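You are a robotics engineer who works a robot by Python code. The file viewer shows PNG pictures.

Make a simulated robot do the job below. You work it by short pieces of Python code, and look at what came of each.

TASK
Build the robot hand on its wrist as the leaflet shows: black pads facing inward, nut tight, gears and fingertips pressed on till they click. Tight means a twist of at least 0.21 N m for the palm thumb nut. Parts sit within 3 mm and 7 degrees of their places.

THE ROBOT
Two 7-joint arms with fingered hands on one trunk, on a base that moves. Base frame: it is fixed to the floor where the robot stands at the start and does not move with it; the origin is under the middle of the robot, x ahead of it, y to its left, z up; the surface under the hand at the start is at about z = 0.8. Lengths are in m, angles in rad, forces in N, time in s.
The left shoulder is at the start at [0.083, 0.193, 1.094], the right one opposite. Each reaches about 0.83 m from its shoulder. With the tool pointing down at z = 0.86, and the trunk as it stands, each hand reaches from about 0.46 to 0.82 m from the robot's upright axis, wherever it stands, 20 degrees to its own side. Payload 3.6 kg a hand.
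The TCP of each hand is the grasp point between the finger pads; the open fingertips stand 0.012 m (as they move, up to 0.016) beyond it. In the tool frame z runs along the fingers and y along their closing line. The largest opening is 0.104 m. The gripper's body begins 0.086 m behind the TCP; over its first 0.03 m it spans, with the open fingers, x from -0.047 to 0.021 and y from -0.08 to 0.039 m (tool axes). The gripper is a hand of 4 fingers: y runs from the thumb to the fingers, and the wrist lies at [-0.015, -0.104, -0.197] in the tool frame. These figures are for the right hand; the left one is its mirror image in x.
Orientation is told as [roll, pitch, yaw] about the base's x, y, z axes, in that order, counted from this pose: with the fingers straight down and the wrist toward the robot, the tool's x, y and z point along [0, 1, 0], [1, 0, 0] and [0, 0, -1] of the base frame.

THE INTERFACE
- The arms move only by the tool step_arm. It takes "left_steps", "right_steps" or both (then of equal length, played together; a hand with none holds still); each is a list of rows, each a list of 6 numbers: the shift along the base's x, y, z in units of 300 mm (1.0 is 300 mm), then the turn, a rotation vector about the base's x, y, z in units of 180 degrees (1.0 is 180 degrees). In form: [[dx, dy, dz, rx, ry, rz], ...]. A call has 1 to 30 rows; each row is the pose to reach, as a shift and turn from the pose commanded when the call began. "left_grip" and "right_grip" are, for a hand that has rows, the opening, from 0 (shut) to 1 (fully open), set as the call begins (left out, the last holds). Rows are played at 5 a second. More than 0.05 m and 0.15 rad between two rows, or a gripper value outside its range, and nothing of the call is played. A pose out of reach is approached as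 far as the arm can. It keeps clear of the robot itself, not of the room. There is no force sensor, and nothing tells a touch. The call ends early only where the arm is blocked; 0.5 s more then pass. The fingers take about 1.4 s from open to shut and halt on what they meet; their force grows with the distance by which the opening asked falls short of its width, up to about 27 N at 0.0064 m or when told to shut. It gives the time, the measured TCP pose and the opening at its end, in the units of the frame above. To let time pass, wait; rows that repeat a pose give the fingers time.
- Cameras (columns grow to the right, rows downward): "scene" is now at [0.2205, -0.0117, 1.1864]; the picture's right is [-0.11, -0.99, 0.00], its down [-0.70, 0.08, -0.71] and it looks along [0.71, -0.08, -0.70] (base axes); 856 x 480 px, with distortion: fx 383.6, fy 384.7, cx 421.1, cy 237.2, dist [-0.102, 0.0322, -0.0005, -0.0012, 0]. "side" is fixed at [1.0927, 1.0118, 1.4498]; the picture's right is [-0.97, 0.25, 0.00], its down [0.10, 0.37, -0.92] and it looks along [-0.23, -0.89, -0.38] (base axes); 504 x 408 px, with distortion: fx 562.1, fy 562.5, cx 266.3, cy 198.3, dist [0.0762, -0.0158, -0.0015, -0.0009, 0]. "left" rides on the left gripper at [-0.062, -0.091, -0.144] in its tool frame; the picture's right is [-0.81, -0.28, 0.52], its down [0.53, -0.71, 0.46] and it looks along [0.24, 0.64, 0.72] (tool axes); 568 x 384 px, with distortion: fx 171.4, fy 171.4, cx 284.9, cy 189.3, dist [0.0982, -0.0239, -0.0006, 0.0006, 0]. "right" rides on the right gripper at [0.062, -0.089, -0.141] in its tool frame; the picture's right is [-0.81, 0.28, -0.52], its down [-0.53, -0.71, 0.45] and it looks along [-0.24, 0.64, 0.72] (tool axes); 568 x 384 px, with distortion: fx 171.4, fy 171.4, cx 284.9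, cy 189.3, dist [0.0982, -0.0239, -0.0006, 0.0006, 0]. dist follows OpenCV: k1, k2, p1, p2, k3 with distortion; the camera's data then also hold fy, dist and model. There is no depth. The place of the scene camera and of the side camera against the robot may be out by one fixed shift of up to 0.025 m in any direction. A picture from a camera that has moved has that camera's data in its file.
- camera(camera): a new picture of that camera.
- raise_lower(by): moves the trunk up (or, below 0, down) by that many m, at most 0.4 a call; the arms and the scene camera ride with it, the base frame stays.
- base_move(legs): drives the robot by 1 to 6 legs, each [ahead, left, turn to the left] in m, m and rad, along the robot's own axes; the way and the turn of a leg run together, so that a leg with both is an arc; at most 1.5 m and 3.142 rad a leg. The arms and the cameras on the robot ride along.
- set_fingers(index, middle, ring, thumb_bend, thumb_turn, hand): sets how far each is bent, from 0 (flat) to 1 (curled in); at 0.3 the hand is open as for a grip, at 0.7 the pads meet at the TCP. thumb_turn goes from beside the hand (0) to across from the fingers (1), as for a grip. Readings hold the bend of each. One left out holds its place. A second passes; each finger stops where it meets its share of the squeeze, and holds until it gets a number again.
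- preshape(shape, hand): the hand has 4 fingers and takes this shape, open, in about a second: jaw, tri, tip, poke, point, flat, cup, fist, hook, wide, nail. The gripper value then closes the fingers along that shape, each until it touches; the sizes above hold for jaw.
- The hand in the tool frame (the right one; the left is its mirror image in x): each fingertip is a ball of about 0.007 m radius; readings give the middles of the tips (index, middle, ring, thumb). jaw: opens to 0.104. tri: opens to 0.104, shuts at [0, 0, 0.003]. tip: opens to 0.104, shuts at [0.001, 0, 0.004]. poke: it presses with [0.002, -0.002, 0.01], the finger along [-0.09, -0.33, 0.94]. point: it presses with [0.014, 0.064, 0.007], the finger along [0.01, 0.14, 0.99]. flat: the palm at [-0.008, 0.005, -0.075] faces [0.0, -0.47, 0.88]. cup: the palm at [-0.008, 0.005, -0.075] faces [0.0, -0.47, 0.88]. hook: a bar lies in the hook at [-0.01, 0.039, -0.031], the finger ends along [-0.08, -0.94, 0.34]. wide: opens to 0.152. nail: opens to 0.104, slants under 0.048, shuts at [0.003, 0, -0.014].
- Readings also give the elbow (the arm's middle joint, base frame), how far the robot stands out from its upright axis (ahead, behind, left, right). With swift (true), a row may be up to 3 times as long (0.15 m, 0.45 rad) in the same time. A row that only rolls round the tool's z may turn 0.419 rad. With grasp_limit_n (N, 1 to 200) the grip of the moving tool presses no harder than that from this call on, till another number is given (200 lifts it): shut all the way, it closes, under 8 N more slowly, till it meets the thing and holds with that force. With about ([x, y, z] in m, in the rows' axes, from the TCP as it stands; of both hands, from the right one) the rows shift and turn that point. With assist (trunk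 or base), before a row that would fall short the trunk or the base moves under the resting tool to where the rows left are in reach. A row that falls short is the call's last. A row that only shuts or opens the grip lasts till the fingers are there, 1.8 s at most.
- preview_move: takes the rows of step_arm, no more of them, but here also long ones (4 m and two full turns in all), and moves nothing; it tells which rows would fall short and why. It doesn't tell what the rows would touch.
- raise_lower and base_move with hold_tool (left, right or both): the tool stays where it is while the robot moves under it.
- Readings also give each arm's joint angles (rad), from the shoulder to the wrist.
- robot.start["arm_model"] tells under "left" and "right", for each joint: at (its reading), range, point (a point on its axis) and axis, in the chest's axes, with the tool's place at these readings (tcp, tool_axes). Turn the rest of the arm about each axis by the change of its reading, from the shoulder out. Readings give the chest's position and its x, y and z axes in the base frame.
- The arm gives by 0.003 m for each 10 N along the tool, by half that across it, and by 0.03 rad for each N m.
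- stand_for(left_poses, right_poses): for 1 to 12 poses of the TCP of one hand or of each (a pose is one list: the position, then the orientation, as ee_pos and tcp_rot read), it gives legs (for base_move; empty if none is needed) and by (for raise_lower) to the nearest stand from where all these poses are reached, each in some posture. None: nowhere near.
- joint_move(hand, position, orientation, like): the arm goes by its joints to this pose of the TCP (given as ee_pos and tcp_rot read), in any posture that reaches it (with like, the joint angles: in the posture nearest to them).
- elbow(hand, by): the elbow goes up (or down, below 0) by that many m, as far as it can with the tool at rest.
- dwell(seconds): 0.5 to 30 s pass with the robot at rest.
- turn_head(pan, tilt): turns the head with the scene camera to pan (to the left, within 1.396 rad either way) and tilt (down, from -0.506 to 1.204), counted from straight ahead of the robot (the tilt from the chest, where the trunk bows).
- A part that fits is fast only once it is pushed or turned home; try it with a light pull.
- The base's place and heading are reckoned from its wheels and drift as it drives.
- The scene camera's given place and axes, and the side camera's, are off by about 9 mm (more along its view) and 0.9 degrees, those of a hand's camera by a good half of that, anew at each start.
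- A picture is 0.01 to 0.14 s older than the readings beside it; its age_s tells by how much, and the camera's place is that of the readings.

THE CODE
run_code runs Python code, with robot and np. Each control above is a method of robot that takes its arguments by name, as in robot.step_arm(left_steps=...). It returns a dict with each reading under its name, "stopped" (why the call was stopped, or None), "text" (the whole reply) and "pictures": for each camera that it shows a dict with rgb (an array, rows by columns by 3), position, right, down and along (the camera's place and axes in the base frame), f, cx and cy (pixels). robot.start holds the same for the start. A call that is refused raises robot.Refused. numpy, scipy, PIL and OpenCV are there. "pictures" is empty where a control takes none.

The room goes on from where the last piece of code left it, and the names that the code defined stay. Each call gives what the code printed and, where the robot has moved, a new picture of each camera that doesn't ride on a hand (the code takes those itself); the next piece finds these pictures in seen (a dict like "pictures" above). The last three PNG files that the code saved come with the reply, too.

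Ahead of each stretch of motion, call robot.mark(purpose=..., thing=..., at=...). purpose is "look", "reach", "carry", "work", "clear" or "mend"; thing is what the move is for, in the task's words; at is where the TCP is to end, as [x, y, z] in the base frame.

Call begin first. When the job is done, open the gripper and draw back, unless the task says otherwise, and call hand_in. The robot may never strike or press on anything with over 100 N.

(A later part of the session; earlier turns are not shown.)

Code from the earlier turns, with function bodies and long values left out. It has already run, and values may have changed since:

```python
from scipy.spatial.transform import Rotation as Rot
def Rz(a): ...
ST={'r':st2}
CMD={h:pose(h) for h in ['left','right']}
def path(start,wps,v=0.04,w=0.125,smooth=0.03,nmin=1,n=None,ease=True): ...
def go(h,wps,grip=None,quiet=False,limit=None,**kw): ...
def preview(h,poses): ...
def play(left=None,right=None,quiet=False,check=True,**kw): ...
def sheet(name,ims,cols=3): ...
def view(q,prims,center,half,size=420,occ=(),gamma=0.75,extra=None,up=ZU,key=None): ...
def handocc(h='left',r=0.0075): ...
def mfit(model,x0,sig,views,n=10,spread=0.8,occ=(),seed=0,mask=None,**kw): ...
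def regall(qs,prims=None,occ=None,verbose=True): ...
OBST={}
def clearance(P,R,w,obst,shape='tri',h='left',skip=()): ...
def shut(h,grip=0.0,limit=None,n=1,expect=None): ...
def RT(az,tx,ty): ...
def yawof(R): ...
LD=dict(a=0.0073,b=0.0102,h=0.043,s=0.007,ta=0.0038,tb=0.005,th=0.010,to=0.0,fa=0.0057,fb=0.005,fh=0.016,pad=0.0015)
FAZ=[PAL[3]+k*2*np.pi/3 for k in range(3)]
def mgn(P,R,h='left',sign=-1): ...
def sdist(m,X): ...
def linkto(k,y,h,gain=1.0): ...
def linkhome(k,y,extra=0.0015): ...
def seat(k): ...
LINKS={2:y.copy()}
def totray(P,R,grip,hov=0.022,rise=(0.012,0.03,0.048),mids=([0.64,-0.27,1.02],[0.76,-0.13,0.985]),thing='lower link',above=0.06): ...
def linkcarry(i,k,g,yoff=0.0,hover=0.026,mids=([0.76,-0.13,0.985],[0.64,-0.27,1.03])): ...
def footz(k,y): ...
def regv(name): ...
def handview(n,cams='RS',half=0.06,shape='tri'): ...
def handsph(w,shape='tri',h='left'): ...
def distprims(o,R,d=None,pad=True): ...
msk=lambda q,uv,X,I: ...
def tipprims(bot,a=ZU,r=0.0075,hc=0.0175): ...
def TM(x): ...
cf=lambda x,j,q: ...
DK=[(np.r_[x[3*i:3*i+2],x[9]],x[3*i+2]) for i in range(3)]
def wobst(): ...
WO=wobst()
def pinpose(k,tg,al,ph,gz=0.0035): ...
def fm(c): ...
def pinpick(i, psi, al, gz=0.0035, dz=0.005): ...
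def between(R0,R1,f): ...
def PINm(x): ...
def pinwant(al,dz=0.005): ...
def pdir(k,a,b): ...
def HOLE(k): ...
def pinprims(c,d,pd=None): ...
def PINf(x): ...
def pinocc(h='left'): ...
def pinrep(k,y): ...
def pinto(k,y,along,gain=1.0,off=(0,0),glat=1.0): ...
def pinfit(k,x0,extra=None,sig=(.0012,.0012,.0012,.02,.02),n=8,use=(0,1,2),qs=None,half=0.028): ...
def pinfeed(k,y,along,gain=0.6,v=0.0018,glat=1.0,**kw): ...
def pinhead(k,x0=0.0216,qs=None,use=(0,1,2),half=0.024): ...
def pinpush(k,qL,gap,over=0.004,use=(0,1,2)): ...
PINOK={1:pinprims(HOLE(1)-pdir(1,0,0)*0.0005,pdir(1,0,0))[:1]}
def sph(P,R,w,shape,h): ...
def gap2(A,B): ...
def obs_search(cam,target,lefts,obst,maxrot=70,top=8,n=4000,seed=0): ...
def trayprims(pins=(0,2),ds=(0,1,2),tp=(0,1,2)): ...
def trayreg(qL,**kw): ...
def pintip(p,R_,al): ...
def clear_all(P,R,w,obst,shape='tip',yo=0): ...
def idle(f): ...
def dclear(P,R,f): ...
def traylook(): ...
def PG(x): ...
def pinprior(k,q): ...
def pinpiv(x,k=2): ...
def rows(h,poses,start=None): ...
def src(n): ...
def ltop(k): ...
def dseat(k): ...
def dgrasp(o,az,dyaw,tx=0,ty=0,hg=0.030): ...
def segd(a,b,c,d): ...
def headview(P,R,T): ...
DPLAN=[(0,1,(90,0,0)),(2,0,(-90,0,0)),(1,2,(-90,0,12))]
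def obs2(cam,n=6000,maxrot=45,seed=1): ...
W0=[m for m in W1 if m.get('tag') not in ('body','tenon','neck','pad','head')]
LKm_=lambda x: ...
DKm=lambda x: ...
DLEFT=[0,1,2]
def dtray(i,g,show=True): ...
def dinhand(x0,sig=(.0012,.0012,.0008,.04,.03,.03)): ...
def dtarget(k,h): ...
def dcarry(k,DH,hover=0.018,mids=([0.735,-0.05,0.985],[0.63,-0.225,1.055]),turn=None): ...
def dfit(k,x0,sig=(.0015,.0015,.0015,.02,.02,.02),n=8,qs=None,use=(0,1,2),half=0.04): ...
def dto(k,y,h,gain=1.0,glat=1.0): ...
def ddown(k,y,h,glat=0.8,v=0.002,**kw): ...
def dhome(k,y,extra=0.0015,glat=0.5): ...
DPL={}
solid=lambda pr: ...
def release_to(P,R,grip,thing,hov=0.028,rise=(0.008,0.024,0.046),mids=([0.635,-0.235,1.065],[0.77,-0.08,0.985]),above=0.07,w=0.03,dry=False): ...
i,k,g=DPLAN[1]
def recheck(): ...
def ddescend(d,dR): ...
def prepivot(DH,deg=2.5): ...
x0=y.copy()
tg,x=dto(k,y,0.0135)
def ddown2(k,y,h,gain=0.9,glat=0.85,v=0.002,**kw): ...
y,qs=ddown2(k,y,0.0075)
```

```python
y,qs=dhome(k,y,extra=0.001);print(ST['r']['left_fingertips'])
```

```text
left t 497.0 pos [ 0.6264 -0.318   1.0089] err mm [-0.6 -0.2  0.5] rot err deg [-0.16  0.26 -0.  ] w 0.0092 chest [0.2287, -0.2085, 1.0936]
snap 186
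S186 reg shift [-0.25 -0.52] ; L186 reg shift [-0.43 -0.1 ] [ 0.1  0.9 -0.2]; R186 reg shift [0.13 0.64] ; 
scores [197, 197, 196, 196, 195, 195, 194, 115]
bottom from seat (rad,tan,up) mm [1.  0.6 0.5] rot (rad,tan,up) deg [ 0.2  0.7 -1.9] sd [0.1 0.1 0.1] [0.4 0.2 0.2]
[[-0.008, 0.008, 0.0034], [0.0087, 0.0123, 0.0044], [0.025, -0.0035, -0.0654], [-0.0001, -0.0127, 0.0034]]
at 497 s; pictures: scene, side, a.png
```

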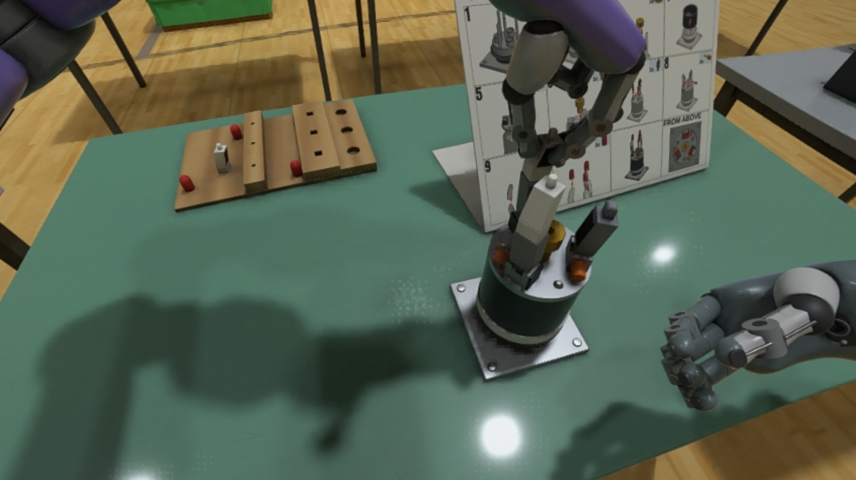

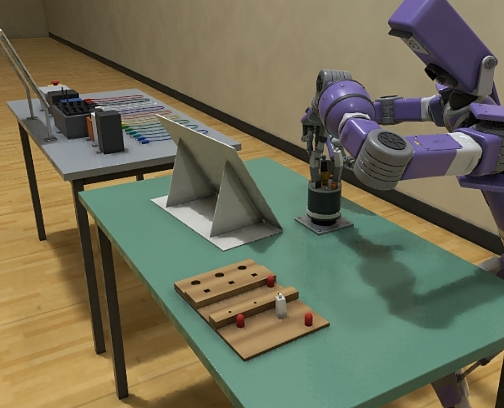

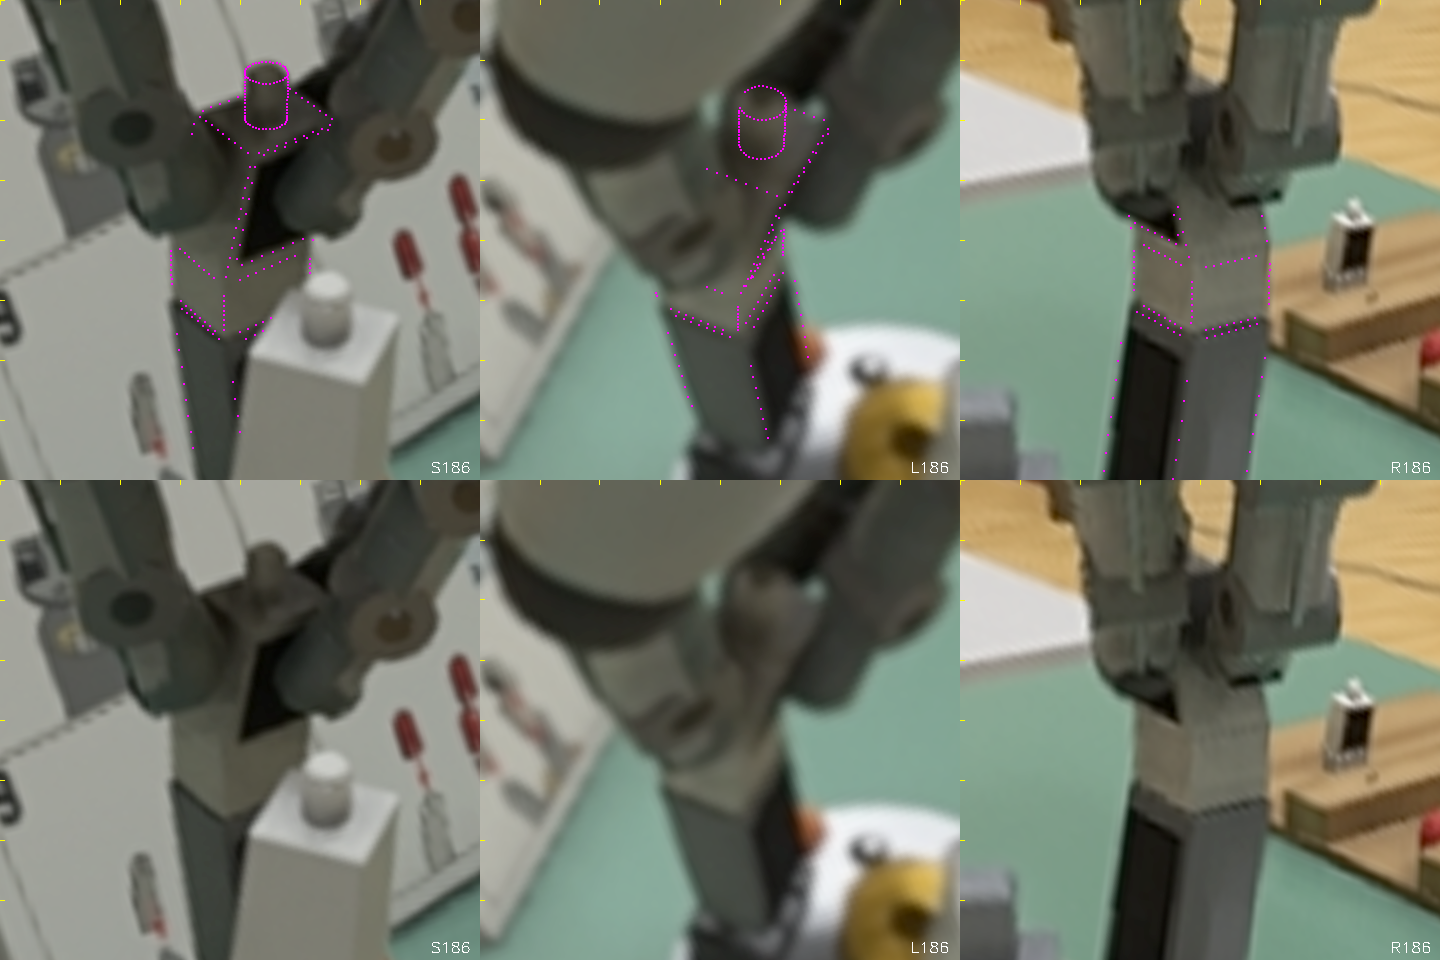

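```python
DPL[k]=y.copy();DLEFT.remove(i);OBST.pop('d%d'%(i+1));WO['dA']=solid(DKm(y))
i,k=1,2;ob={kk:v for kk,v in OBST.items() if kk!='d2'}
for dy,tx,ty in ((0,0,0),(0,-12,0),(0,-8,0),(0,-12,8),(0,-12,-8),(0,0,8),(0,0,-8)):
    P,R=dgrasp(*DK[i],dy,tx,ty);P2,R2=dgrasp(dseat(k),FAZ[k],dy,tx,ty)
    print(dy,tx,ty,'tray',mgn(P,R),mgn(P+[0,0,.08],R),fm(clearance(P,R,0.03,ob)),'| C',mgn(P2,R2),mgn(P2+[0,0,.05],R2),fm(clearance(P2,R2,0.03,WO,skip=('link2',))),headview(P2,R2,dseat(k)+[0,0,0.01]))
for dy in (-90,):
  for tx,ty in ((0,12),(8,12)):
    P2,R2=dgrasp(dseat(k),FAZ[k],dy,tx,ty);print([mgn(P2,Rz(np.radians(a))@R2) for a in (-21,0,21)])
```

```text
0 0 0 tray 0.22 0.11  6.1blP3 | C 0.62 0.62 15.8dBB3 0.011
0 -12 0 tray 0.17 0.13  4.3blP3 | C 0.53 0.6 12.1dBB3 0.012
0 -8 0 tray 0.21 0.1  4.4blP3 | C 0.56 0.63 13.3dBB3 0.012
0 -12 8 tray 0.1 0.07  4.4blP3 | C 0.42 0.5  9.2dBB3 0.012
0 -12 -8 tray 0.14 0.04  4.2blP3 | C 0.64 0.71 10.5dAA3 0.013
0 0 8 tray 0.23 0.04  5.9blP3 | C 0.52 0.6 13.6dBB3 0.01
0 0 -8 tray 0.28 0.18  6.4blP3 | C 0.72 0.61 15.2dAA3 0.011
[0.16, 0.28, 0.46]
[0.27, 0.35, 0.49]
at 497 s; pictures: none, as the robot has not moved
```

```python
i,k,g=DPLAN[2];Pg,Rg=dgrasp(*DK[i],*g)
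release_to(Pg,Rg,0.30,('white upper link','white upper link'),mids=([0.665,-0.24,1.06],[0.765,-0.07,0.98]),w=0.031)
d,dR=dtray(i,g)
W1=W0+sum([LKm_(LINKS[j]) for j in range(3)],[])+sum(PINOK.values(),[])
qS,qR=recheck()
```

```text
15 [' 4.8dAA0', ' 8.1dAA0', '24.2dAA0'] 14.6d220 [0.56, 0.45, 0.41, 0.49, 0.66]
left t 503.2 pos [0.8343 0.0846 0.8687] err mm [ 0.5 -0.2 -0.2] rot err deg [-0.02 -0.06  0.09] w 0.0302 chest [0.2275, -0.2081, 1.0927]
snap 187
tray reg 263 [-0.7 -0.6 -0.7] tool shift [-1.2 -0.4 -0.9]
scores [126, 125, 124, 123, 122]
link [0.8331 0.0907 0.8073] [97.9 -0.1  0. ] goal in tool mm [-4.4  0.3 27.4] by readings [-5.4 -0.4 27.4] rot [-0.   0.1  1.6]
snap 188
S188 reg shift [-0.13 -0.84] ; R188 reg shift [-0.04  0.55] ; 
scores [292, 290, 288, 284, 284]
B bottom from nominal [-0.6  0.2  0.4] rot [0.5 0.6 0.3]
scores [277, 276, 276, 275, 274]
A bottom from nominal [-0.2  0.9  0.1] rot [-0.5  0.3  0.8]
at 503 s; pictures: scene, side, a.png
```

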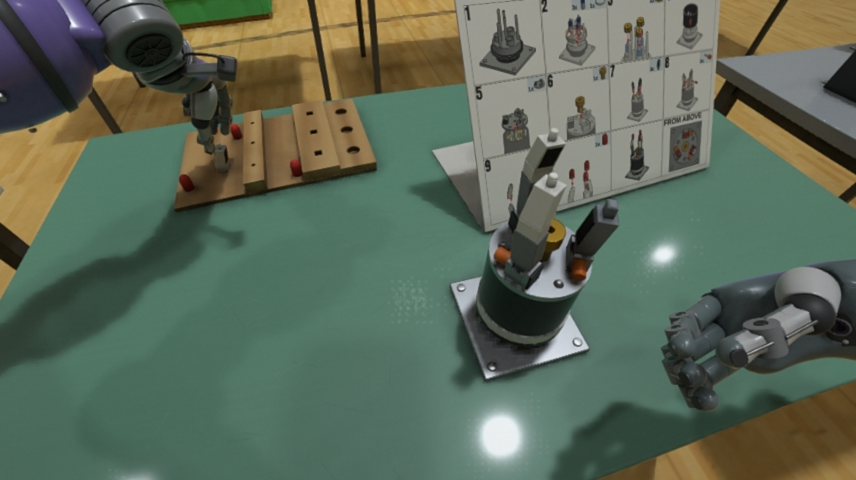

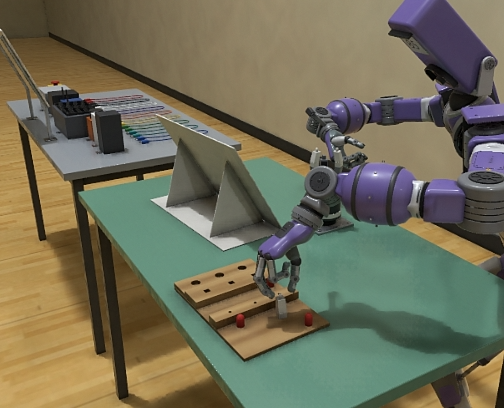

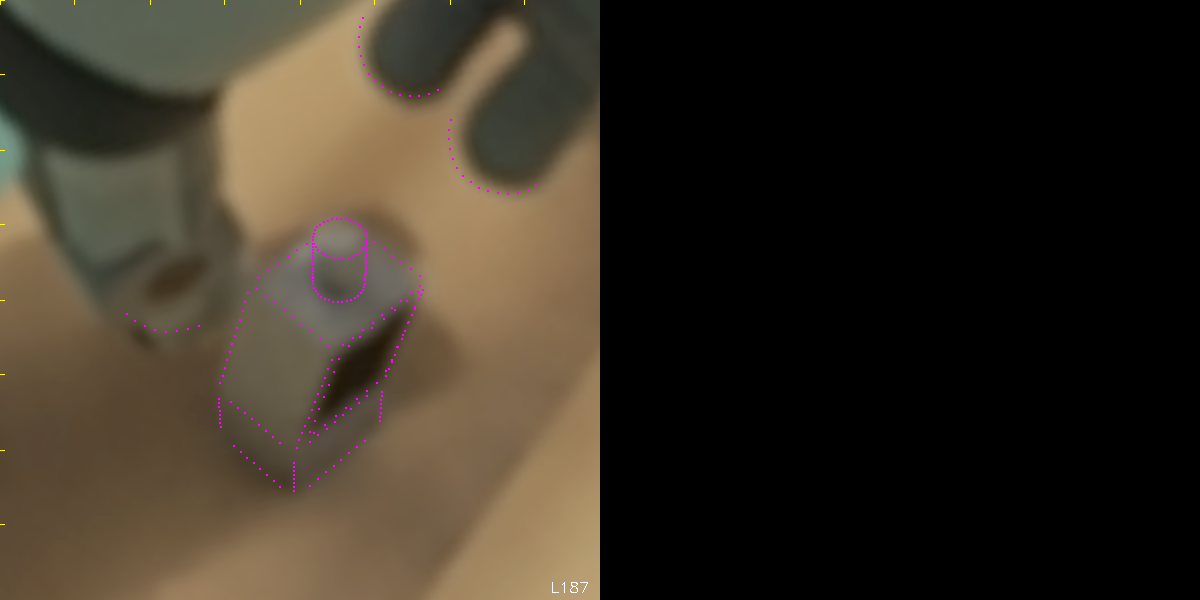

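```python
d=d+CMD['left'][1][:,0]*0.0003
ddescend(d,dR)
d,dR=dtray(i,g)
```

```text
left t 504.5 pos [0.8323 0.0859 0.8417] err mm [-1.6 -0.6  0.5] rot err deg [-0.05 -0.19 -0.03] w 0.0302 chest [0.2277, -0.2082, 1.0926]
snap 189
tray reg 190 [-0.5 -1.6  0.8] tool shift [-0.5 -1.8  0.6]
scores [72, 72, 71, 71, 71]
link [0.8331 0.0905 0.8073] [96.9  0.  -0.2] goal in tool mm [0.  0.4 0.5] by readings [-1.5  1.3  0.7] rot [ 0.1  0.1 -1.1]
at 505 s; pictures: scene, side, a.png
```

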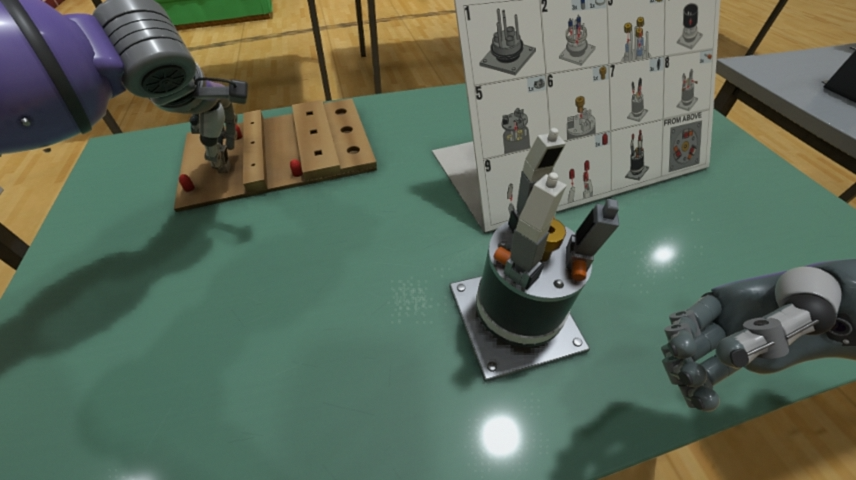

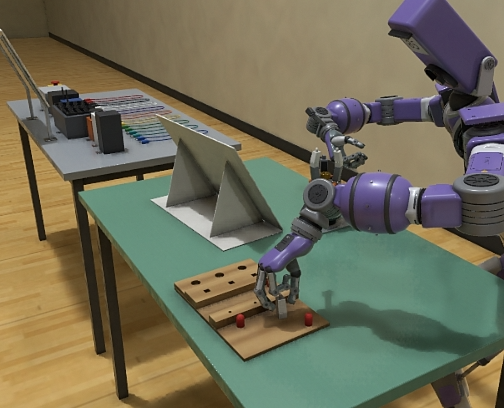

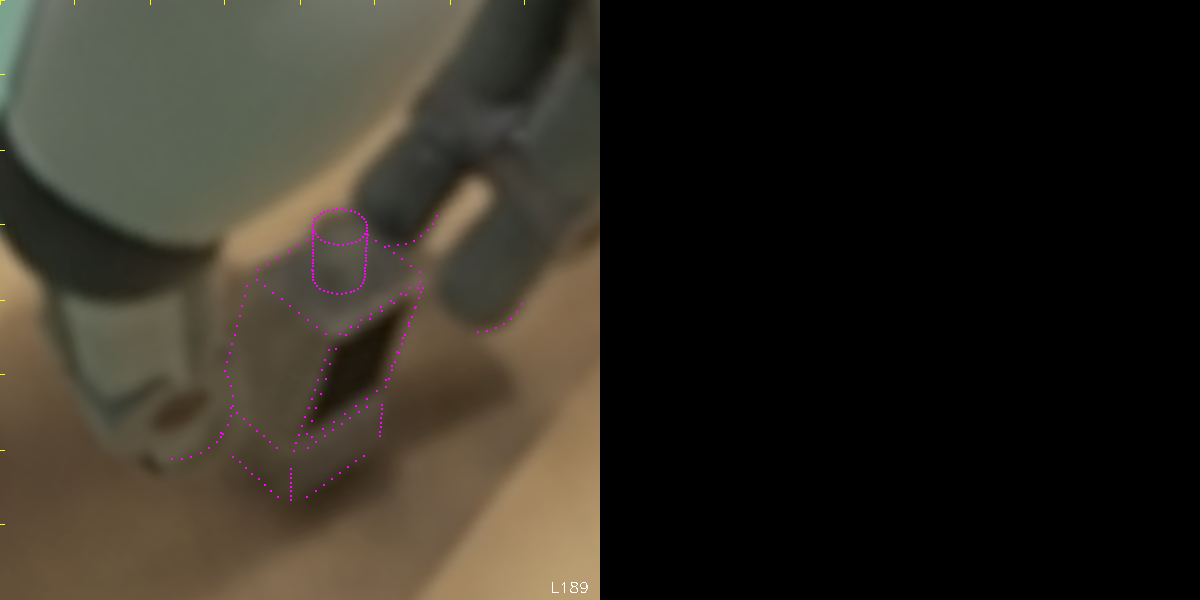

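```python
shut('left',0.0,7,expect=0.018)
y,DH=dinhand(np.r_[0.8331,0.0905,0.8073,np.radians(97),0,0])
for kk in DPL: WO['d'+'ABC'[kk]]=solid(DKm(DPL[kk]))
ps=dcarry(k,DH,mids=([0.73,-0.09,1.02],[0.60,-0.28,1.088]))
for P,R in ps[8:]:
    c=P+R@DH[0];print(P.round(3),round(yawof(R)),round(min(min(sdist(m,np.array([c+[0,0,0.01]]))[0] for m in ms) for ms in WO.values())*1000-12),fm(clearance(P,R,0.014,WO)),mgn(P,R),round(gap2(sph(P,R,0.014,'tri','left'),sph(*CMD['right'],0.01,'jaw','right')),3))
print(preview('left',ps)['text'])
```

```text
left t 505.8 pos [0.8341 0.0851 0.8417] err mm [ 0.2 -1.4  0.5] rot err deg [-0.15 -0.32 -0.03] w 0.0123 chest [0.2275, -0.2082, 1.0926]
[[-0.0088, 0.0123, 0.0039], [0.0085, 0.0129, 0.0044], [0.0251, -0.0075, -0.0561], [0.0, -0.0164, 0.0036]]
snap 190
scores [78, 76, 75, 74, 73, 59]
link [0.8336 0.0916 0.8075] [100.6  -0.4  -1.5] in tool [-0.7  0.1 35.7]
31 hand 19.9dBB0 part 19.3 margin [0.73, 0.7, 0.58, 0.5, 0.49, 0.54, 0.59, 0.49, 0.42, 0.29, 0.26]
[ 0.777 -0.01   0.973] -34 135 157.0tae0 0.51 0.378
[ 0.764 -0.031  0.986] -42 148 169.7tae0 0.5 0.372
[ 0.752 -0.053  0.998] -50 160 178.3lef4 0.49 0.368
[ 0.74  -0.074  1.01 ] -58 172 168.3lef0 0.49 0.366
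[ 0.728 -0.092  1.02 ] -65 182 160.3lef1 0.49 0.347
[ 0.716 -0.11   1.027] -73 171 155.6lef1 0.5 0.325
[ 0.705 -0.127  1.033] -81 163 153.8lef1 0.52 0.305
[ 0.694 -0.143  1.039] -88 158 150.4dAA0 0.54 0.287
[ 0.683 -0.159  1.045] -96 147 135.2dAA0 0.56 0.269
[ 0.672 -0.175  1.05 ] -104 130 121.7dAA0 0.59 0.253
[ 0.661 -0.191  1.056] -111 114 107.5dAA1 0.59 0.238
[ 0.65  -0.207  1.062] -119 97 92.4dAA1 0.55 0.223
[ 0.639 -0.223  1.068] -127 80 78.9dAA1 0.52 0.209
[ 0.628 -0.239  1.073] -135 65 66.9dAA1 0.49 0.196
[ 0.617 -0.255  1.079] -142 52 60.5dAA1 0.47 0.184
[ 0.608 -0.27   1.083] -150 42 56.0dBB1 0.45 0.173
[ 0.601 -0.285  1.083] -158 34 49.1dBB0 0.42 0.16
[ 0.596 -0.301  1.08 ] -165 27 41.6dBB0 0.37 0.147
[ 0.594 -0.317  1.074] -173 23 34.6dBB0 0.31 0.135
[ 0.591 -0.332  1.068] 179 22 30.5dBB0 0.29 0.124
[ 0.588 -0.351  1.058] 172 30 30.3dBB0 0.24 0.11
[ 0.586 -0.359  1.047] 165 23 26.2dBB0 0.23 0.099
[ 0.586 -0.359  1.03 ] 165 6 19.9dBB0 0.26 0.088
left hand would fall short: row 26 (row 26: the arm would meet the robot's body; short by 0.01 m and 3.892 rad; another posture of the arm reaches the last pose; with assist the robot looks for a place from which the rows are in reach)
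left fingertips at the last pose, as now bent (base frame): [[0.575, -0.348, 1.024], [0.57, -0.364, 1.027], [0.587, -0.374, 1.09], [0.6, -0.364, 1.027]]
at 506 s; pictures: scene, side, a.png
```

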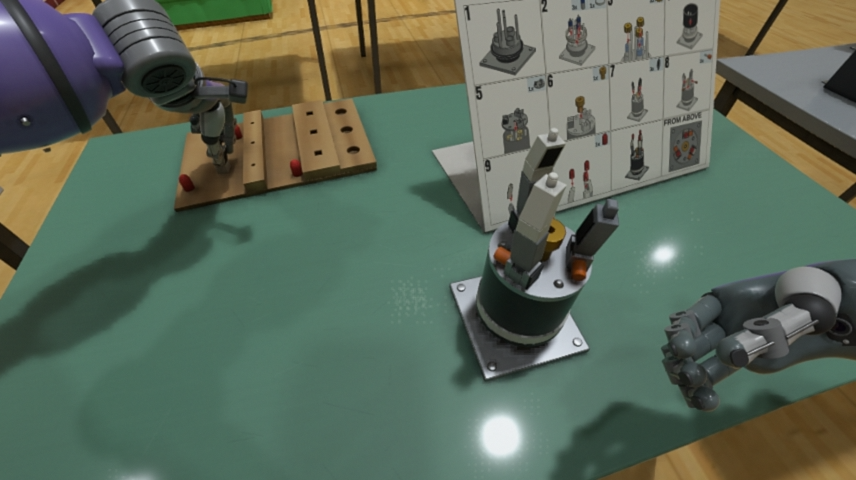

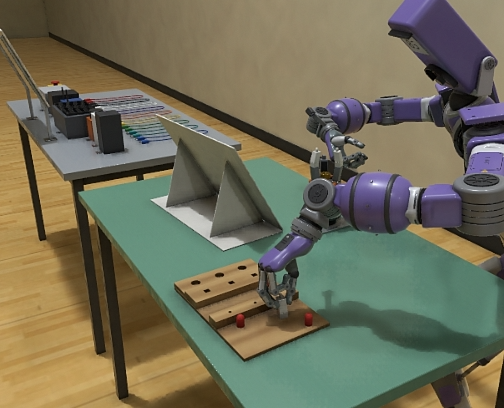

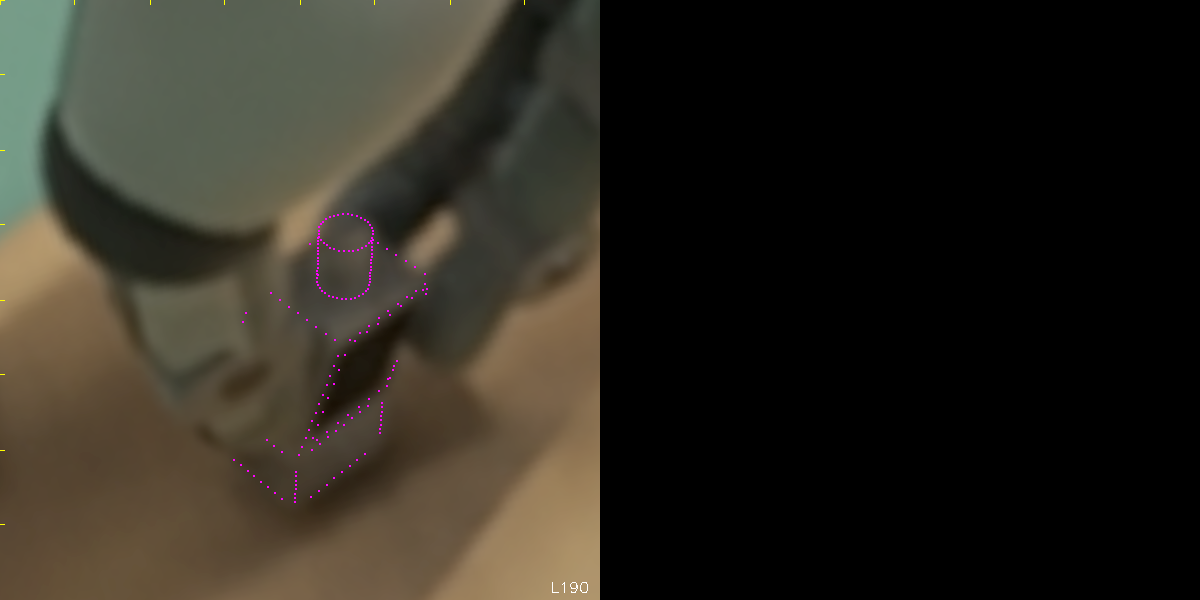

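```python
def rows(h,poses,start=None):
    p0,R0_=CMD[h] if start is None else start;out=[];prev=np.zeros(3)
    for p,R in poses:
        v=Rot.from_matrix(R@R0_.T).as_rotvec();n=np.linalg.norm(v)
        if n>1e-6:
            v2=v*(n-2*np.pi)/n
            if np.linalg.norm(v2-prev)<np.linalg.norm(v-prev): v=v2
        prev=v;out.append(list(map(float,np.r_[(p-p0)/0.3,v/np.pi])))
    return out
print(preview('left',ps)['text'])
P,R=ps[-1];c=P+R@DH[0]
for a in (-10,-18,-25):
    Q=Rz(np.radians(a));ex=[(c+Q@(P-c)-[0,0,z],Q@R) for z in (0.004,0.02)]
    print(a,preview('left',ps[::2]+ex)['text'][:200],mgn(*ex[0]))
```

```text
every row is in reach
left fingertips at the last pose, as now bent (base frame): [[0.575, -0.348, 1.024], [0.57, -0.364, 1.027], [0.587, -0.374, 1.09], [0.6, -0.364, 1.027]]
-10 every row is in reach
left fingertips at the last pose, as now bent (base frame): [[0.578, -0.346, 1.004], [0.571, -0.362, 1.007], [0.586, -0.374, 1.07], [0.601, -0.366, 1.007]] 0.2
-18 every row is in reach
left fingertips at the last pose, as now bent (base frame): [[0.581, -0.346, 1.004], [0.572, -0.36, 1.007], [0.585, -0.374, 1.07], [0.601, -0.369, 1.007]] 0.14
-25 every row is in reach
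left fingertips at the last pose, as now bent (base frame): [[0.583, -0.346, 1.004], [0.573, -0.358, 1.007], [0.584, -0.374, 1.07], [0.6, -0.371, 1.007]] 0.09
at 506 s; pictures: scene, side
```

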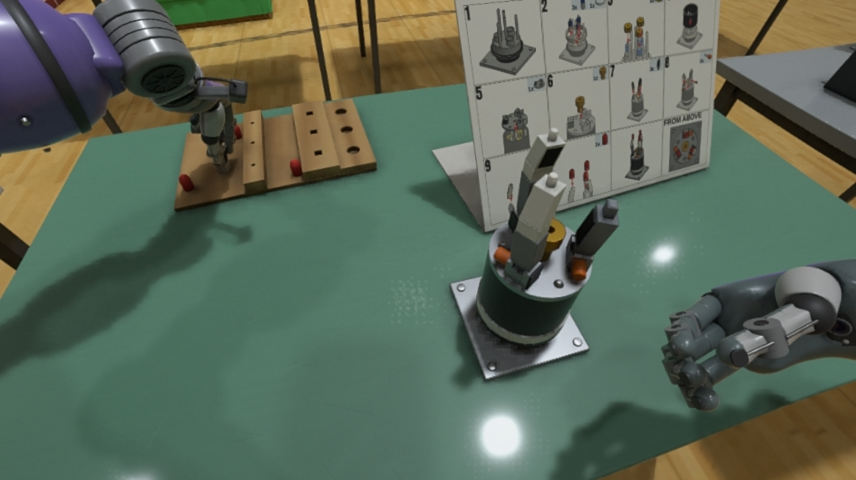

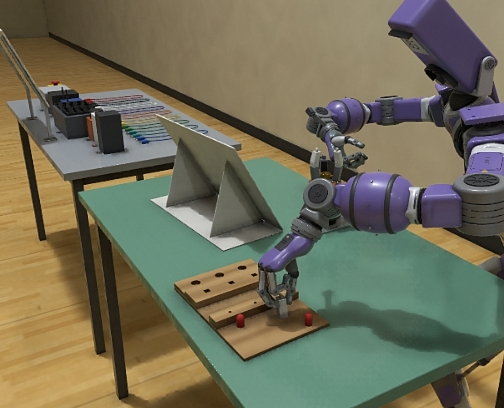

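```python
ps2=[ps[0],(ps[0][0]+[0,0,0.018],ps[0][1])]+ps[3:]
print(len(ps2),max(np.linalg.norm(a[0]-b[0]) for a,b in zip(ps2[:-1],ps2[1:])))
play(left=ps2)
print(ST['r']['left_fingertips'])
W1=W1+DKm(DPL[1])+DKm(DPL[0])
o,Rp=dtarget(k,0.018)
x0=np.r_[o,LINKS[k][3:]];x0[3]+=0.12
y,qs=dfit(k,x0,sig=(.002,.002,.0012,.16,.03,.03),n=16)
```

```text
30 0.03143678117607148
left t 512.3 pos [ 0.5843 -0.3585  1.029 ] err mm [-1.9  0.2 -0.9] rot err deg [ 0.13  0.24 -0.1 ] w 0.0121 chest [0.2287, -0.208, 1.0928]
[[-0.0088, 0.0123, 0.0039], [0.0076, 0.0112, 0.004], [0.0254, -0.004, -0.0649], [-0.0003, -0.0149, 0.0033]]
snap 191
S191 reg shift [-0.11 -1.2 ] ; L191 reg shift [ 0.38 -0.6 ] [-0.3 -0.2  0.7]; R191 reg shift [0.   0.37] ; 
scores [209, 208, 201, 188, 173, 172, 162, 160, 158, 156, 154, 153, 152, 150, 129, 118]
bottom from seat (rad,tan,up) mm [-2.3 -2.  20.1] rot (rad,tan,up) deg [ 0.3  2.9 -0.1] sd [0.08 0.12 0.06] [0.4 0.2 0.3]
at 512 s; pictures: scene, side, a.png
```

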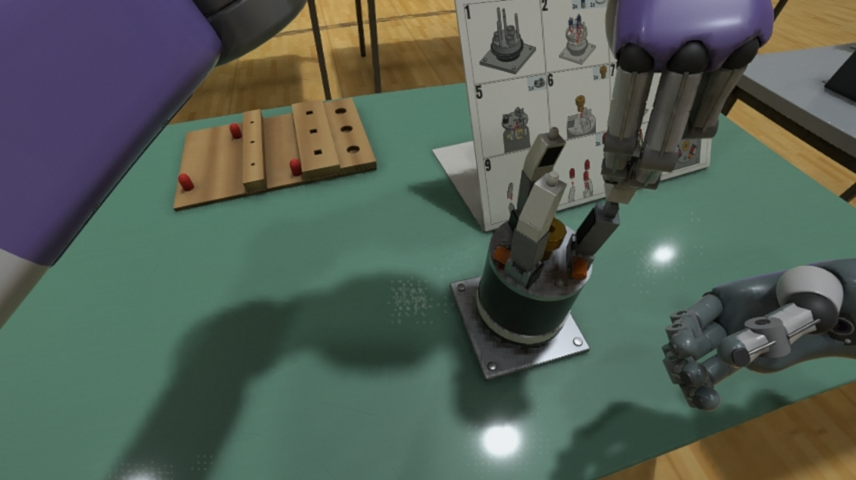

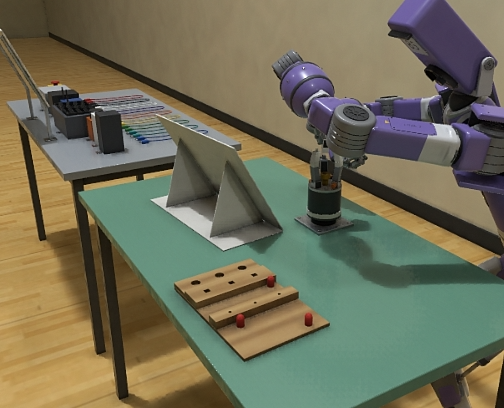

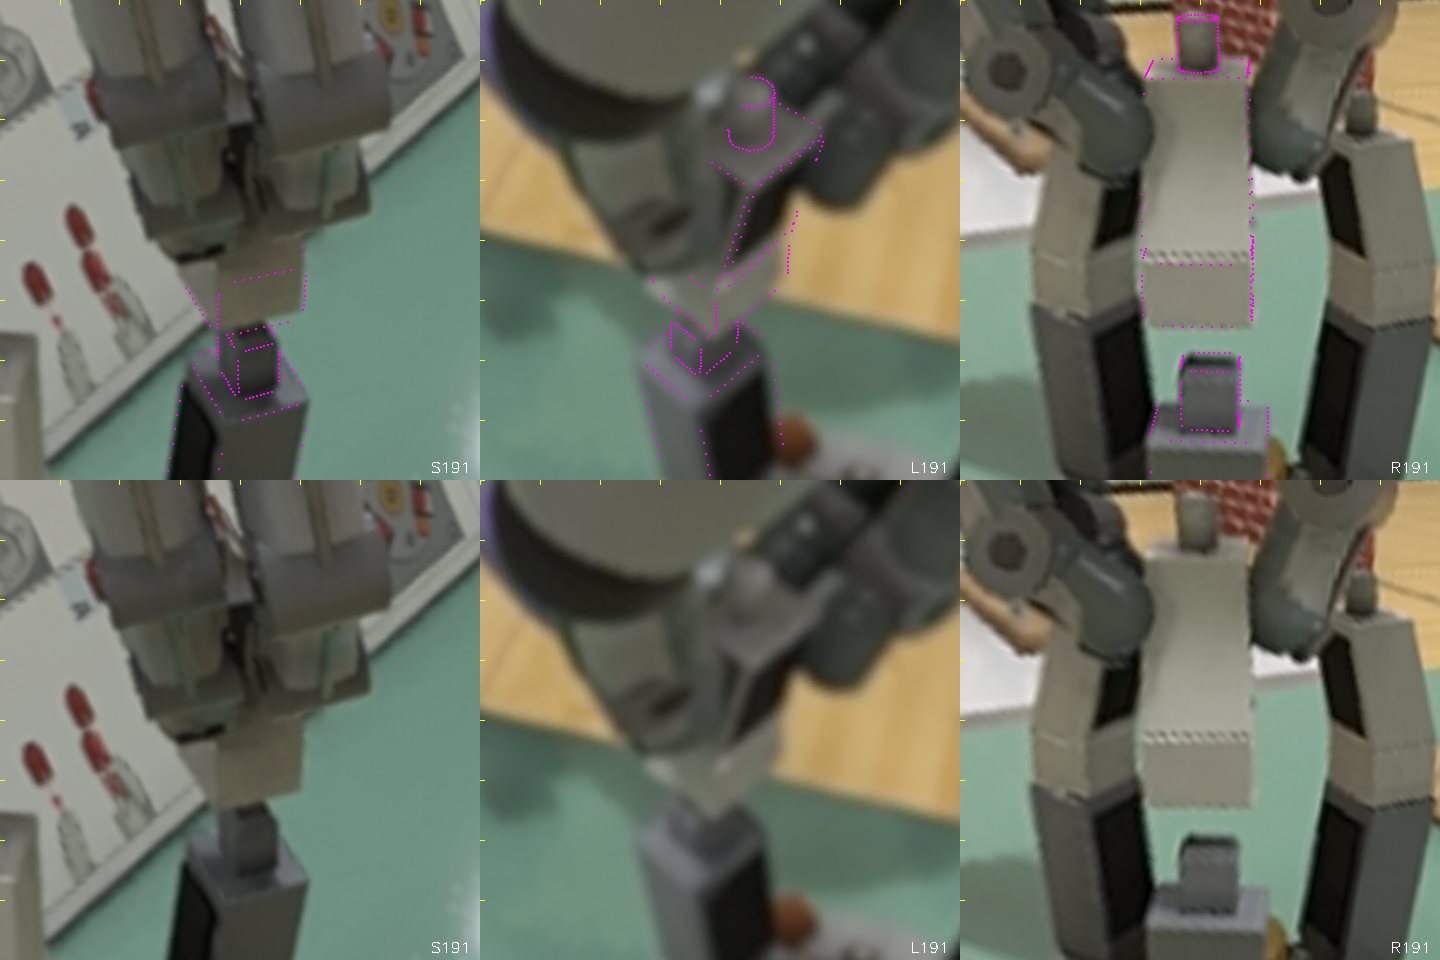

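```python
tg,x=dto(k,y,0.0135)
go('left',[tg],v=0.003,w=0.02)
y,qs=dfit(k,x,sig=(.001,.001,.001,.02,.015,.015),n=10)
```

```text
left t 513.6 pos [ 0.588  -0.3603  1.0222] err mm [-0.1 -0.7 -0.9] rot err deg [ 0.14 -0.08 -0.01] w 0.012 chest [0.2287, -0.208, 1.0929]
snap 192
S192 reg shift [-0.13 -1.06] ; L192 reg shift [ 0.34 -1.5 ] [ 1.6 -0.5  2.8]; R192 reg shift [-0.09  0.36] ; 
scores [215, 214, 212, 211, 211, 210, 207, 156, 144, 142]
bottom from seat (rad,tan,up) mm [ 0.7  0.9 13.6] rot (rad,tan,up) deg [-0.4 -0.9  0.3] sd [0.09 0.11 0.06] [0.4 0.2 0.3]
at 514 s; pictures: scene, side, a.png
```

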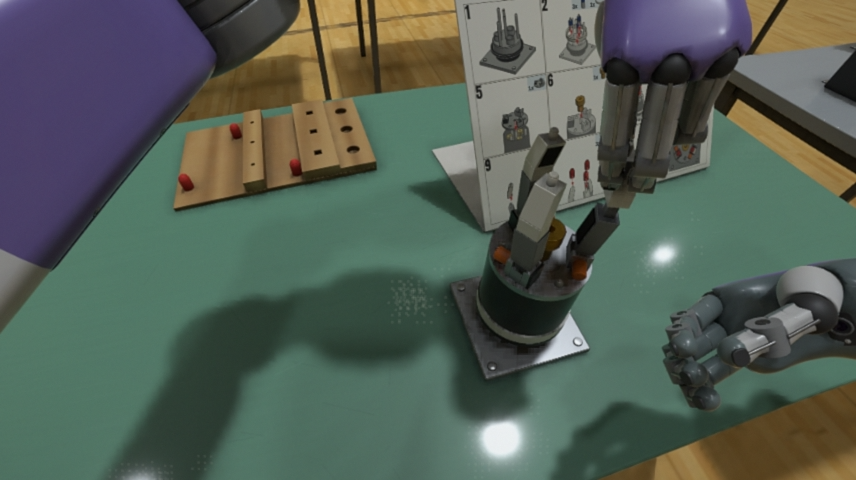

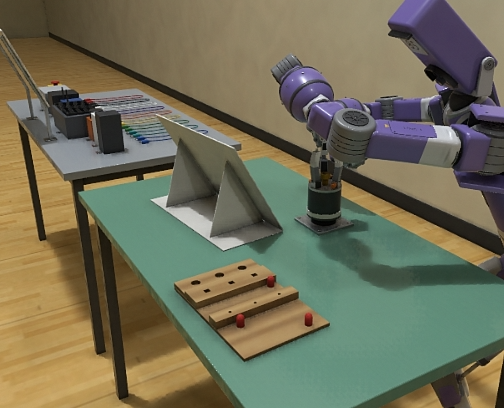

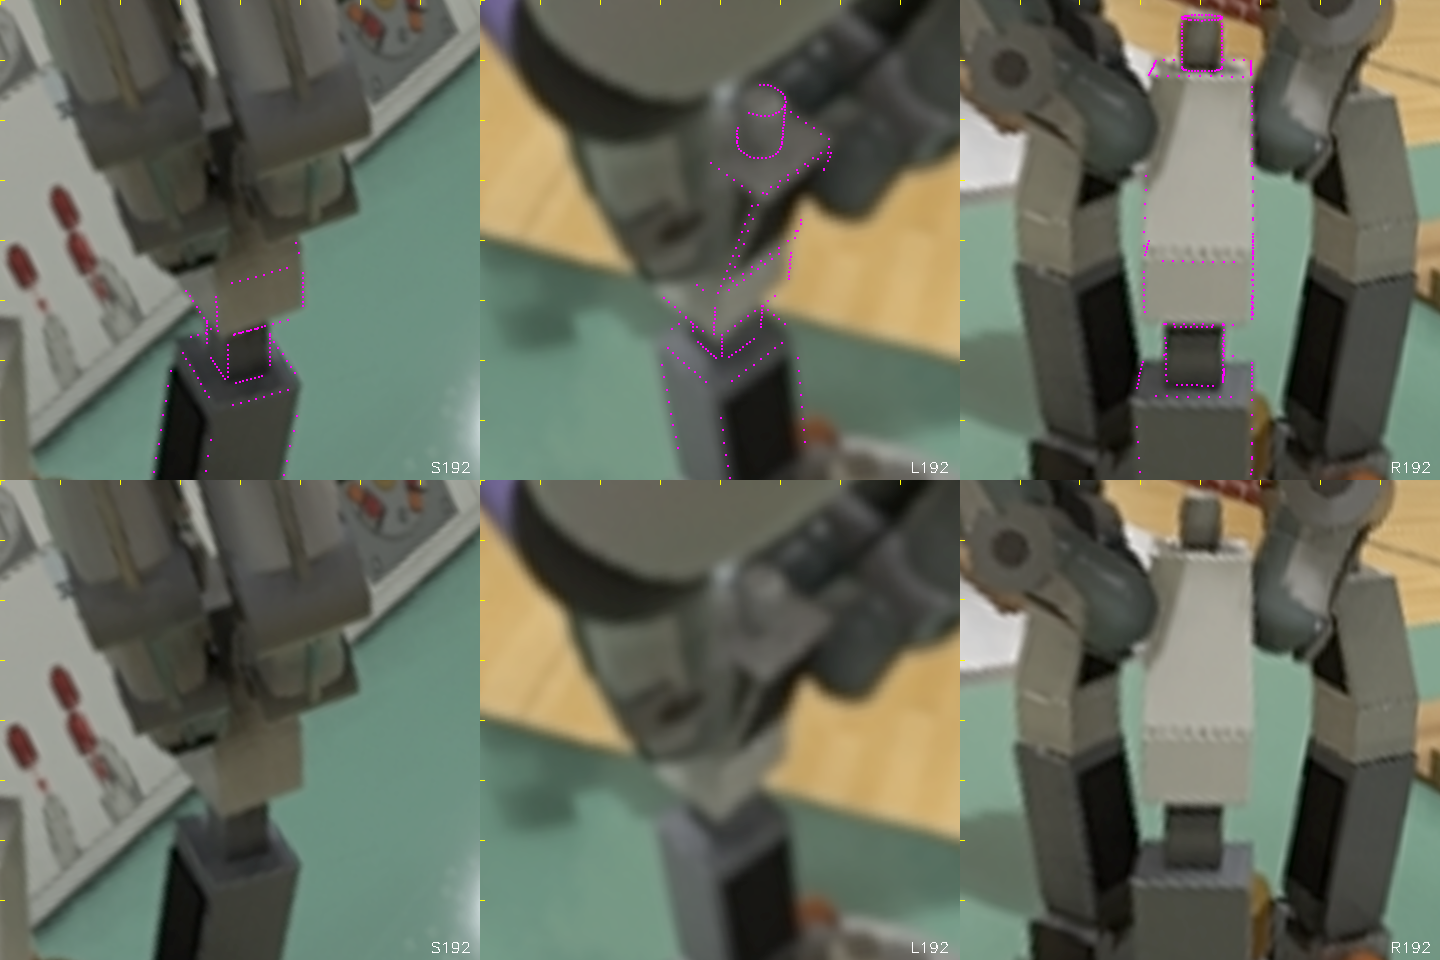

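```python
y,qs=ddown2(k,y,0.007,gain=0.5,glat=0.8);print(ST['r']['left_fingertips'])
```

```text
left t 514.9 pos [ 0.5859 -0.3604  1.0181] err mm [-1.5 -1.3  1.5] rot err deg [-0.35  0.26  0.14] w 0.0121 chest [0.2286, -0.208, 1.0929]
snap 193
S193 reg shift [-0.19 -0.98] ; L193 reg shift [ 0.53 -1.12] [ 1.5 -0.   3.3]; R193 reg shift [-0.06  0.34] ; 
scores [157, 147, 128, 126, 126, 126, 124, 124]
bottom from seat (rad,tan,up) mm [ 2.  -1.2  9.1] rot (rad,tan,up) deg [-1.1 -3.9  0.3] sd [0.09 0.12 0.08] [0.4 0.2 0.3]
[[-0.0086, 0.0105, 0.0034], [0.0085, 0.0119, 0.0038], [0.0254, -0.004, -0.0649], [0.0006, -0.0154, 0.003]]
at 515 s; pictures: scene, side, a.png
```

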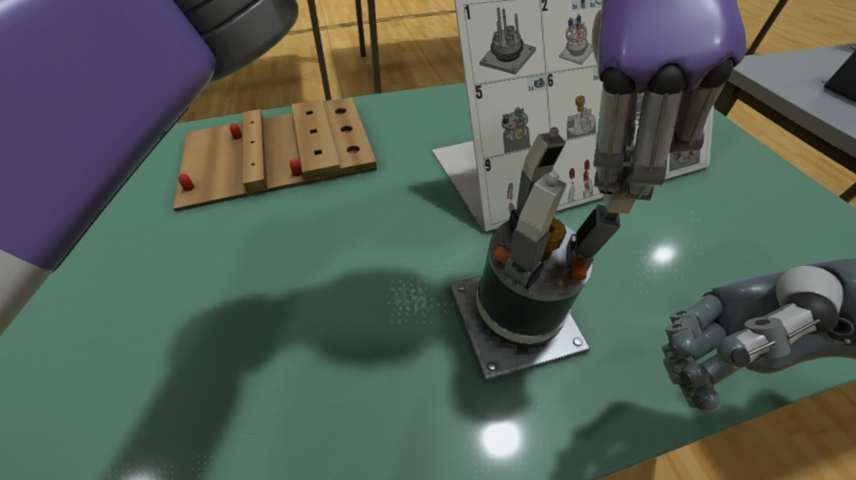

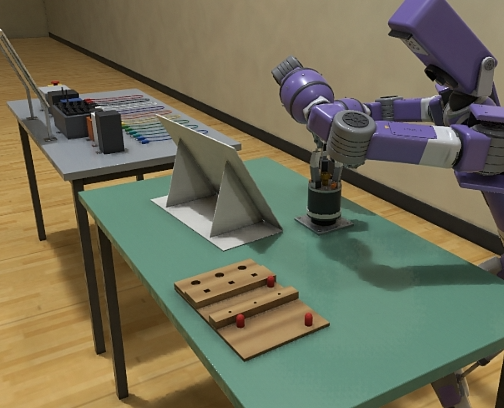

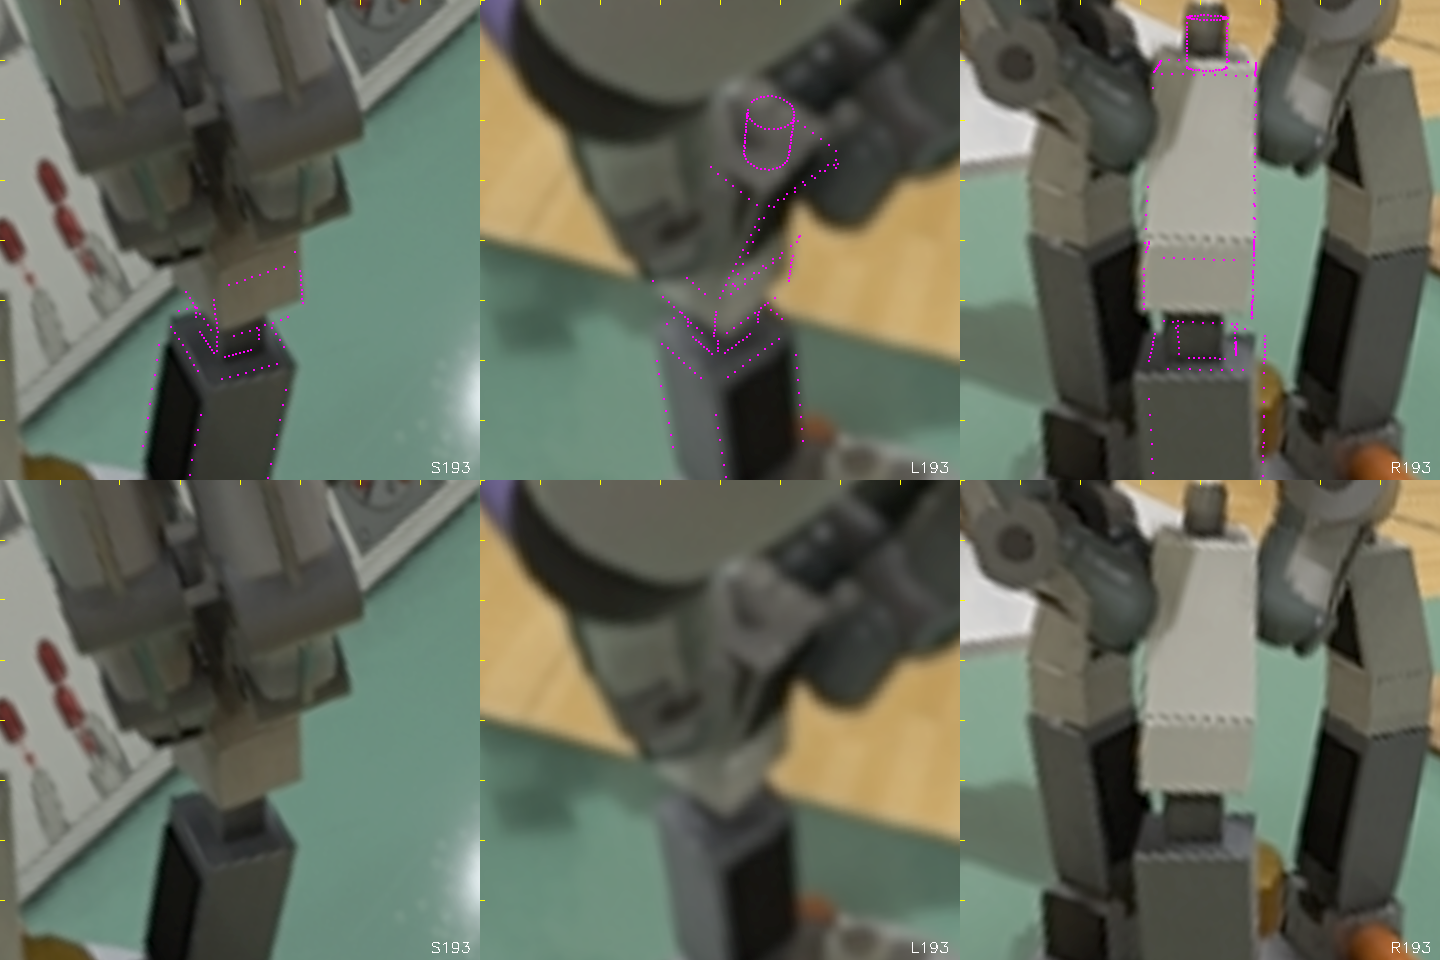

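```python
WX=W0+sum([LKm_(LINKS[j]) for j in (0,1)],[])+sum(PINOK.values(),[])+DKm(DPL[1])+DKm(DPL[0])
def both(k,x0,qs,WX,sig=(.0015,.0015,.0012,.03,.04,.04),n=14,half=0.04):
    yl,sd=mfit(LKm_,LINKS[k],(.0005,.0005,.0003,.02,.025,.025),qs,n=8,occ=WX+handocc()+DKm(x0),ws=(3,2,1.2))
    y,sd=mfit(DKm,x0,sig,qs,n=n,occ=handocc()+WX+LKm_(yl),ws=(2.5,1.8,1.2))
    Rl=RT(*yl[3:]);o=yl[:3]+Rl@[LD['s'],0,LD['h']];Rk=Rz(FAZ[k])
    print('lower top from nominal',(Rk.T@(o-dseat(k))*1000).round(1),'rot',np.degrees(Rk.T@Rot.from_matrix(Rl@Rk.T).as_rotvec()).round(1))
    print('white bottom from its top',(Rl.T@(y[:3]-o)*1000).round(1),'rot',np.degrees(Rk.T@Rot.from_matrix(RT(*y[3:])@Rl.T).as_rotvec()).round(1))
    cc=y[:3]+[0,0,0.012];sheet('a.png',[view(q,DKm(y)+LKm_(yl),cc,half,size=480,gamma=0.8,occ=handocc()+WX) for q in qs]+[view(q,None,cc,half,size=480,gamma=0.8) for q in qs])
    return y,yl
qs=regall(qs,prims=WX,occ=handocc()+DKm(y)+LKm_(LINKS[k]))
x0=y.copy();x0[2]+=0.0017
y,yl=both(k,x0,qs,WX)
```

```text
S193 reg shift [-0.04  0.14] ; L193 reg shift [ 0.03 -0.04] [-0.1  0.   0.1]; R193 reg shift [-0.01 -0.04] ; 
scores [141, 140, 139, 139, 139, 137, 132, 73]
scores [200, 196, 192, 191, 188, 188, 178, 177, 161, 159, 158, 150, 149, 145]
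lower top from nominal [ 0.2 -1.9  0.5] rot [ 1.3  1.  -1.5]
white bottom from its top [ 0.3  0.2 11.4] rot [-3.3 -3.3  7.8]
at 515 s; pictures: a.png
```

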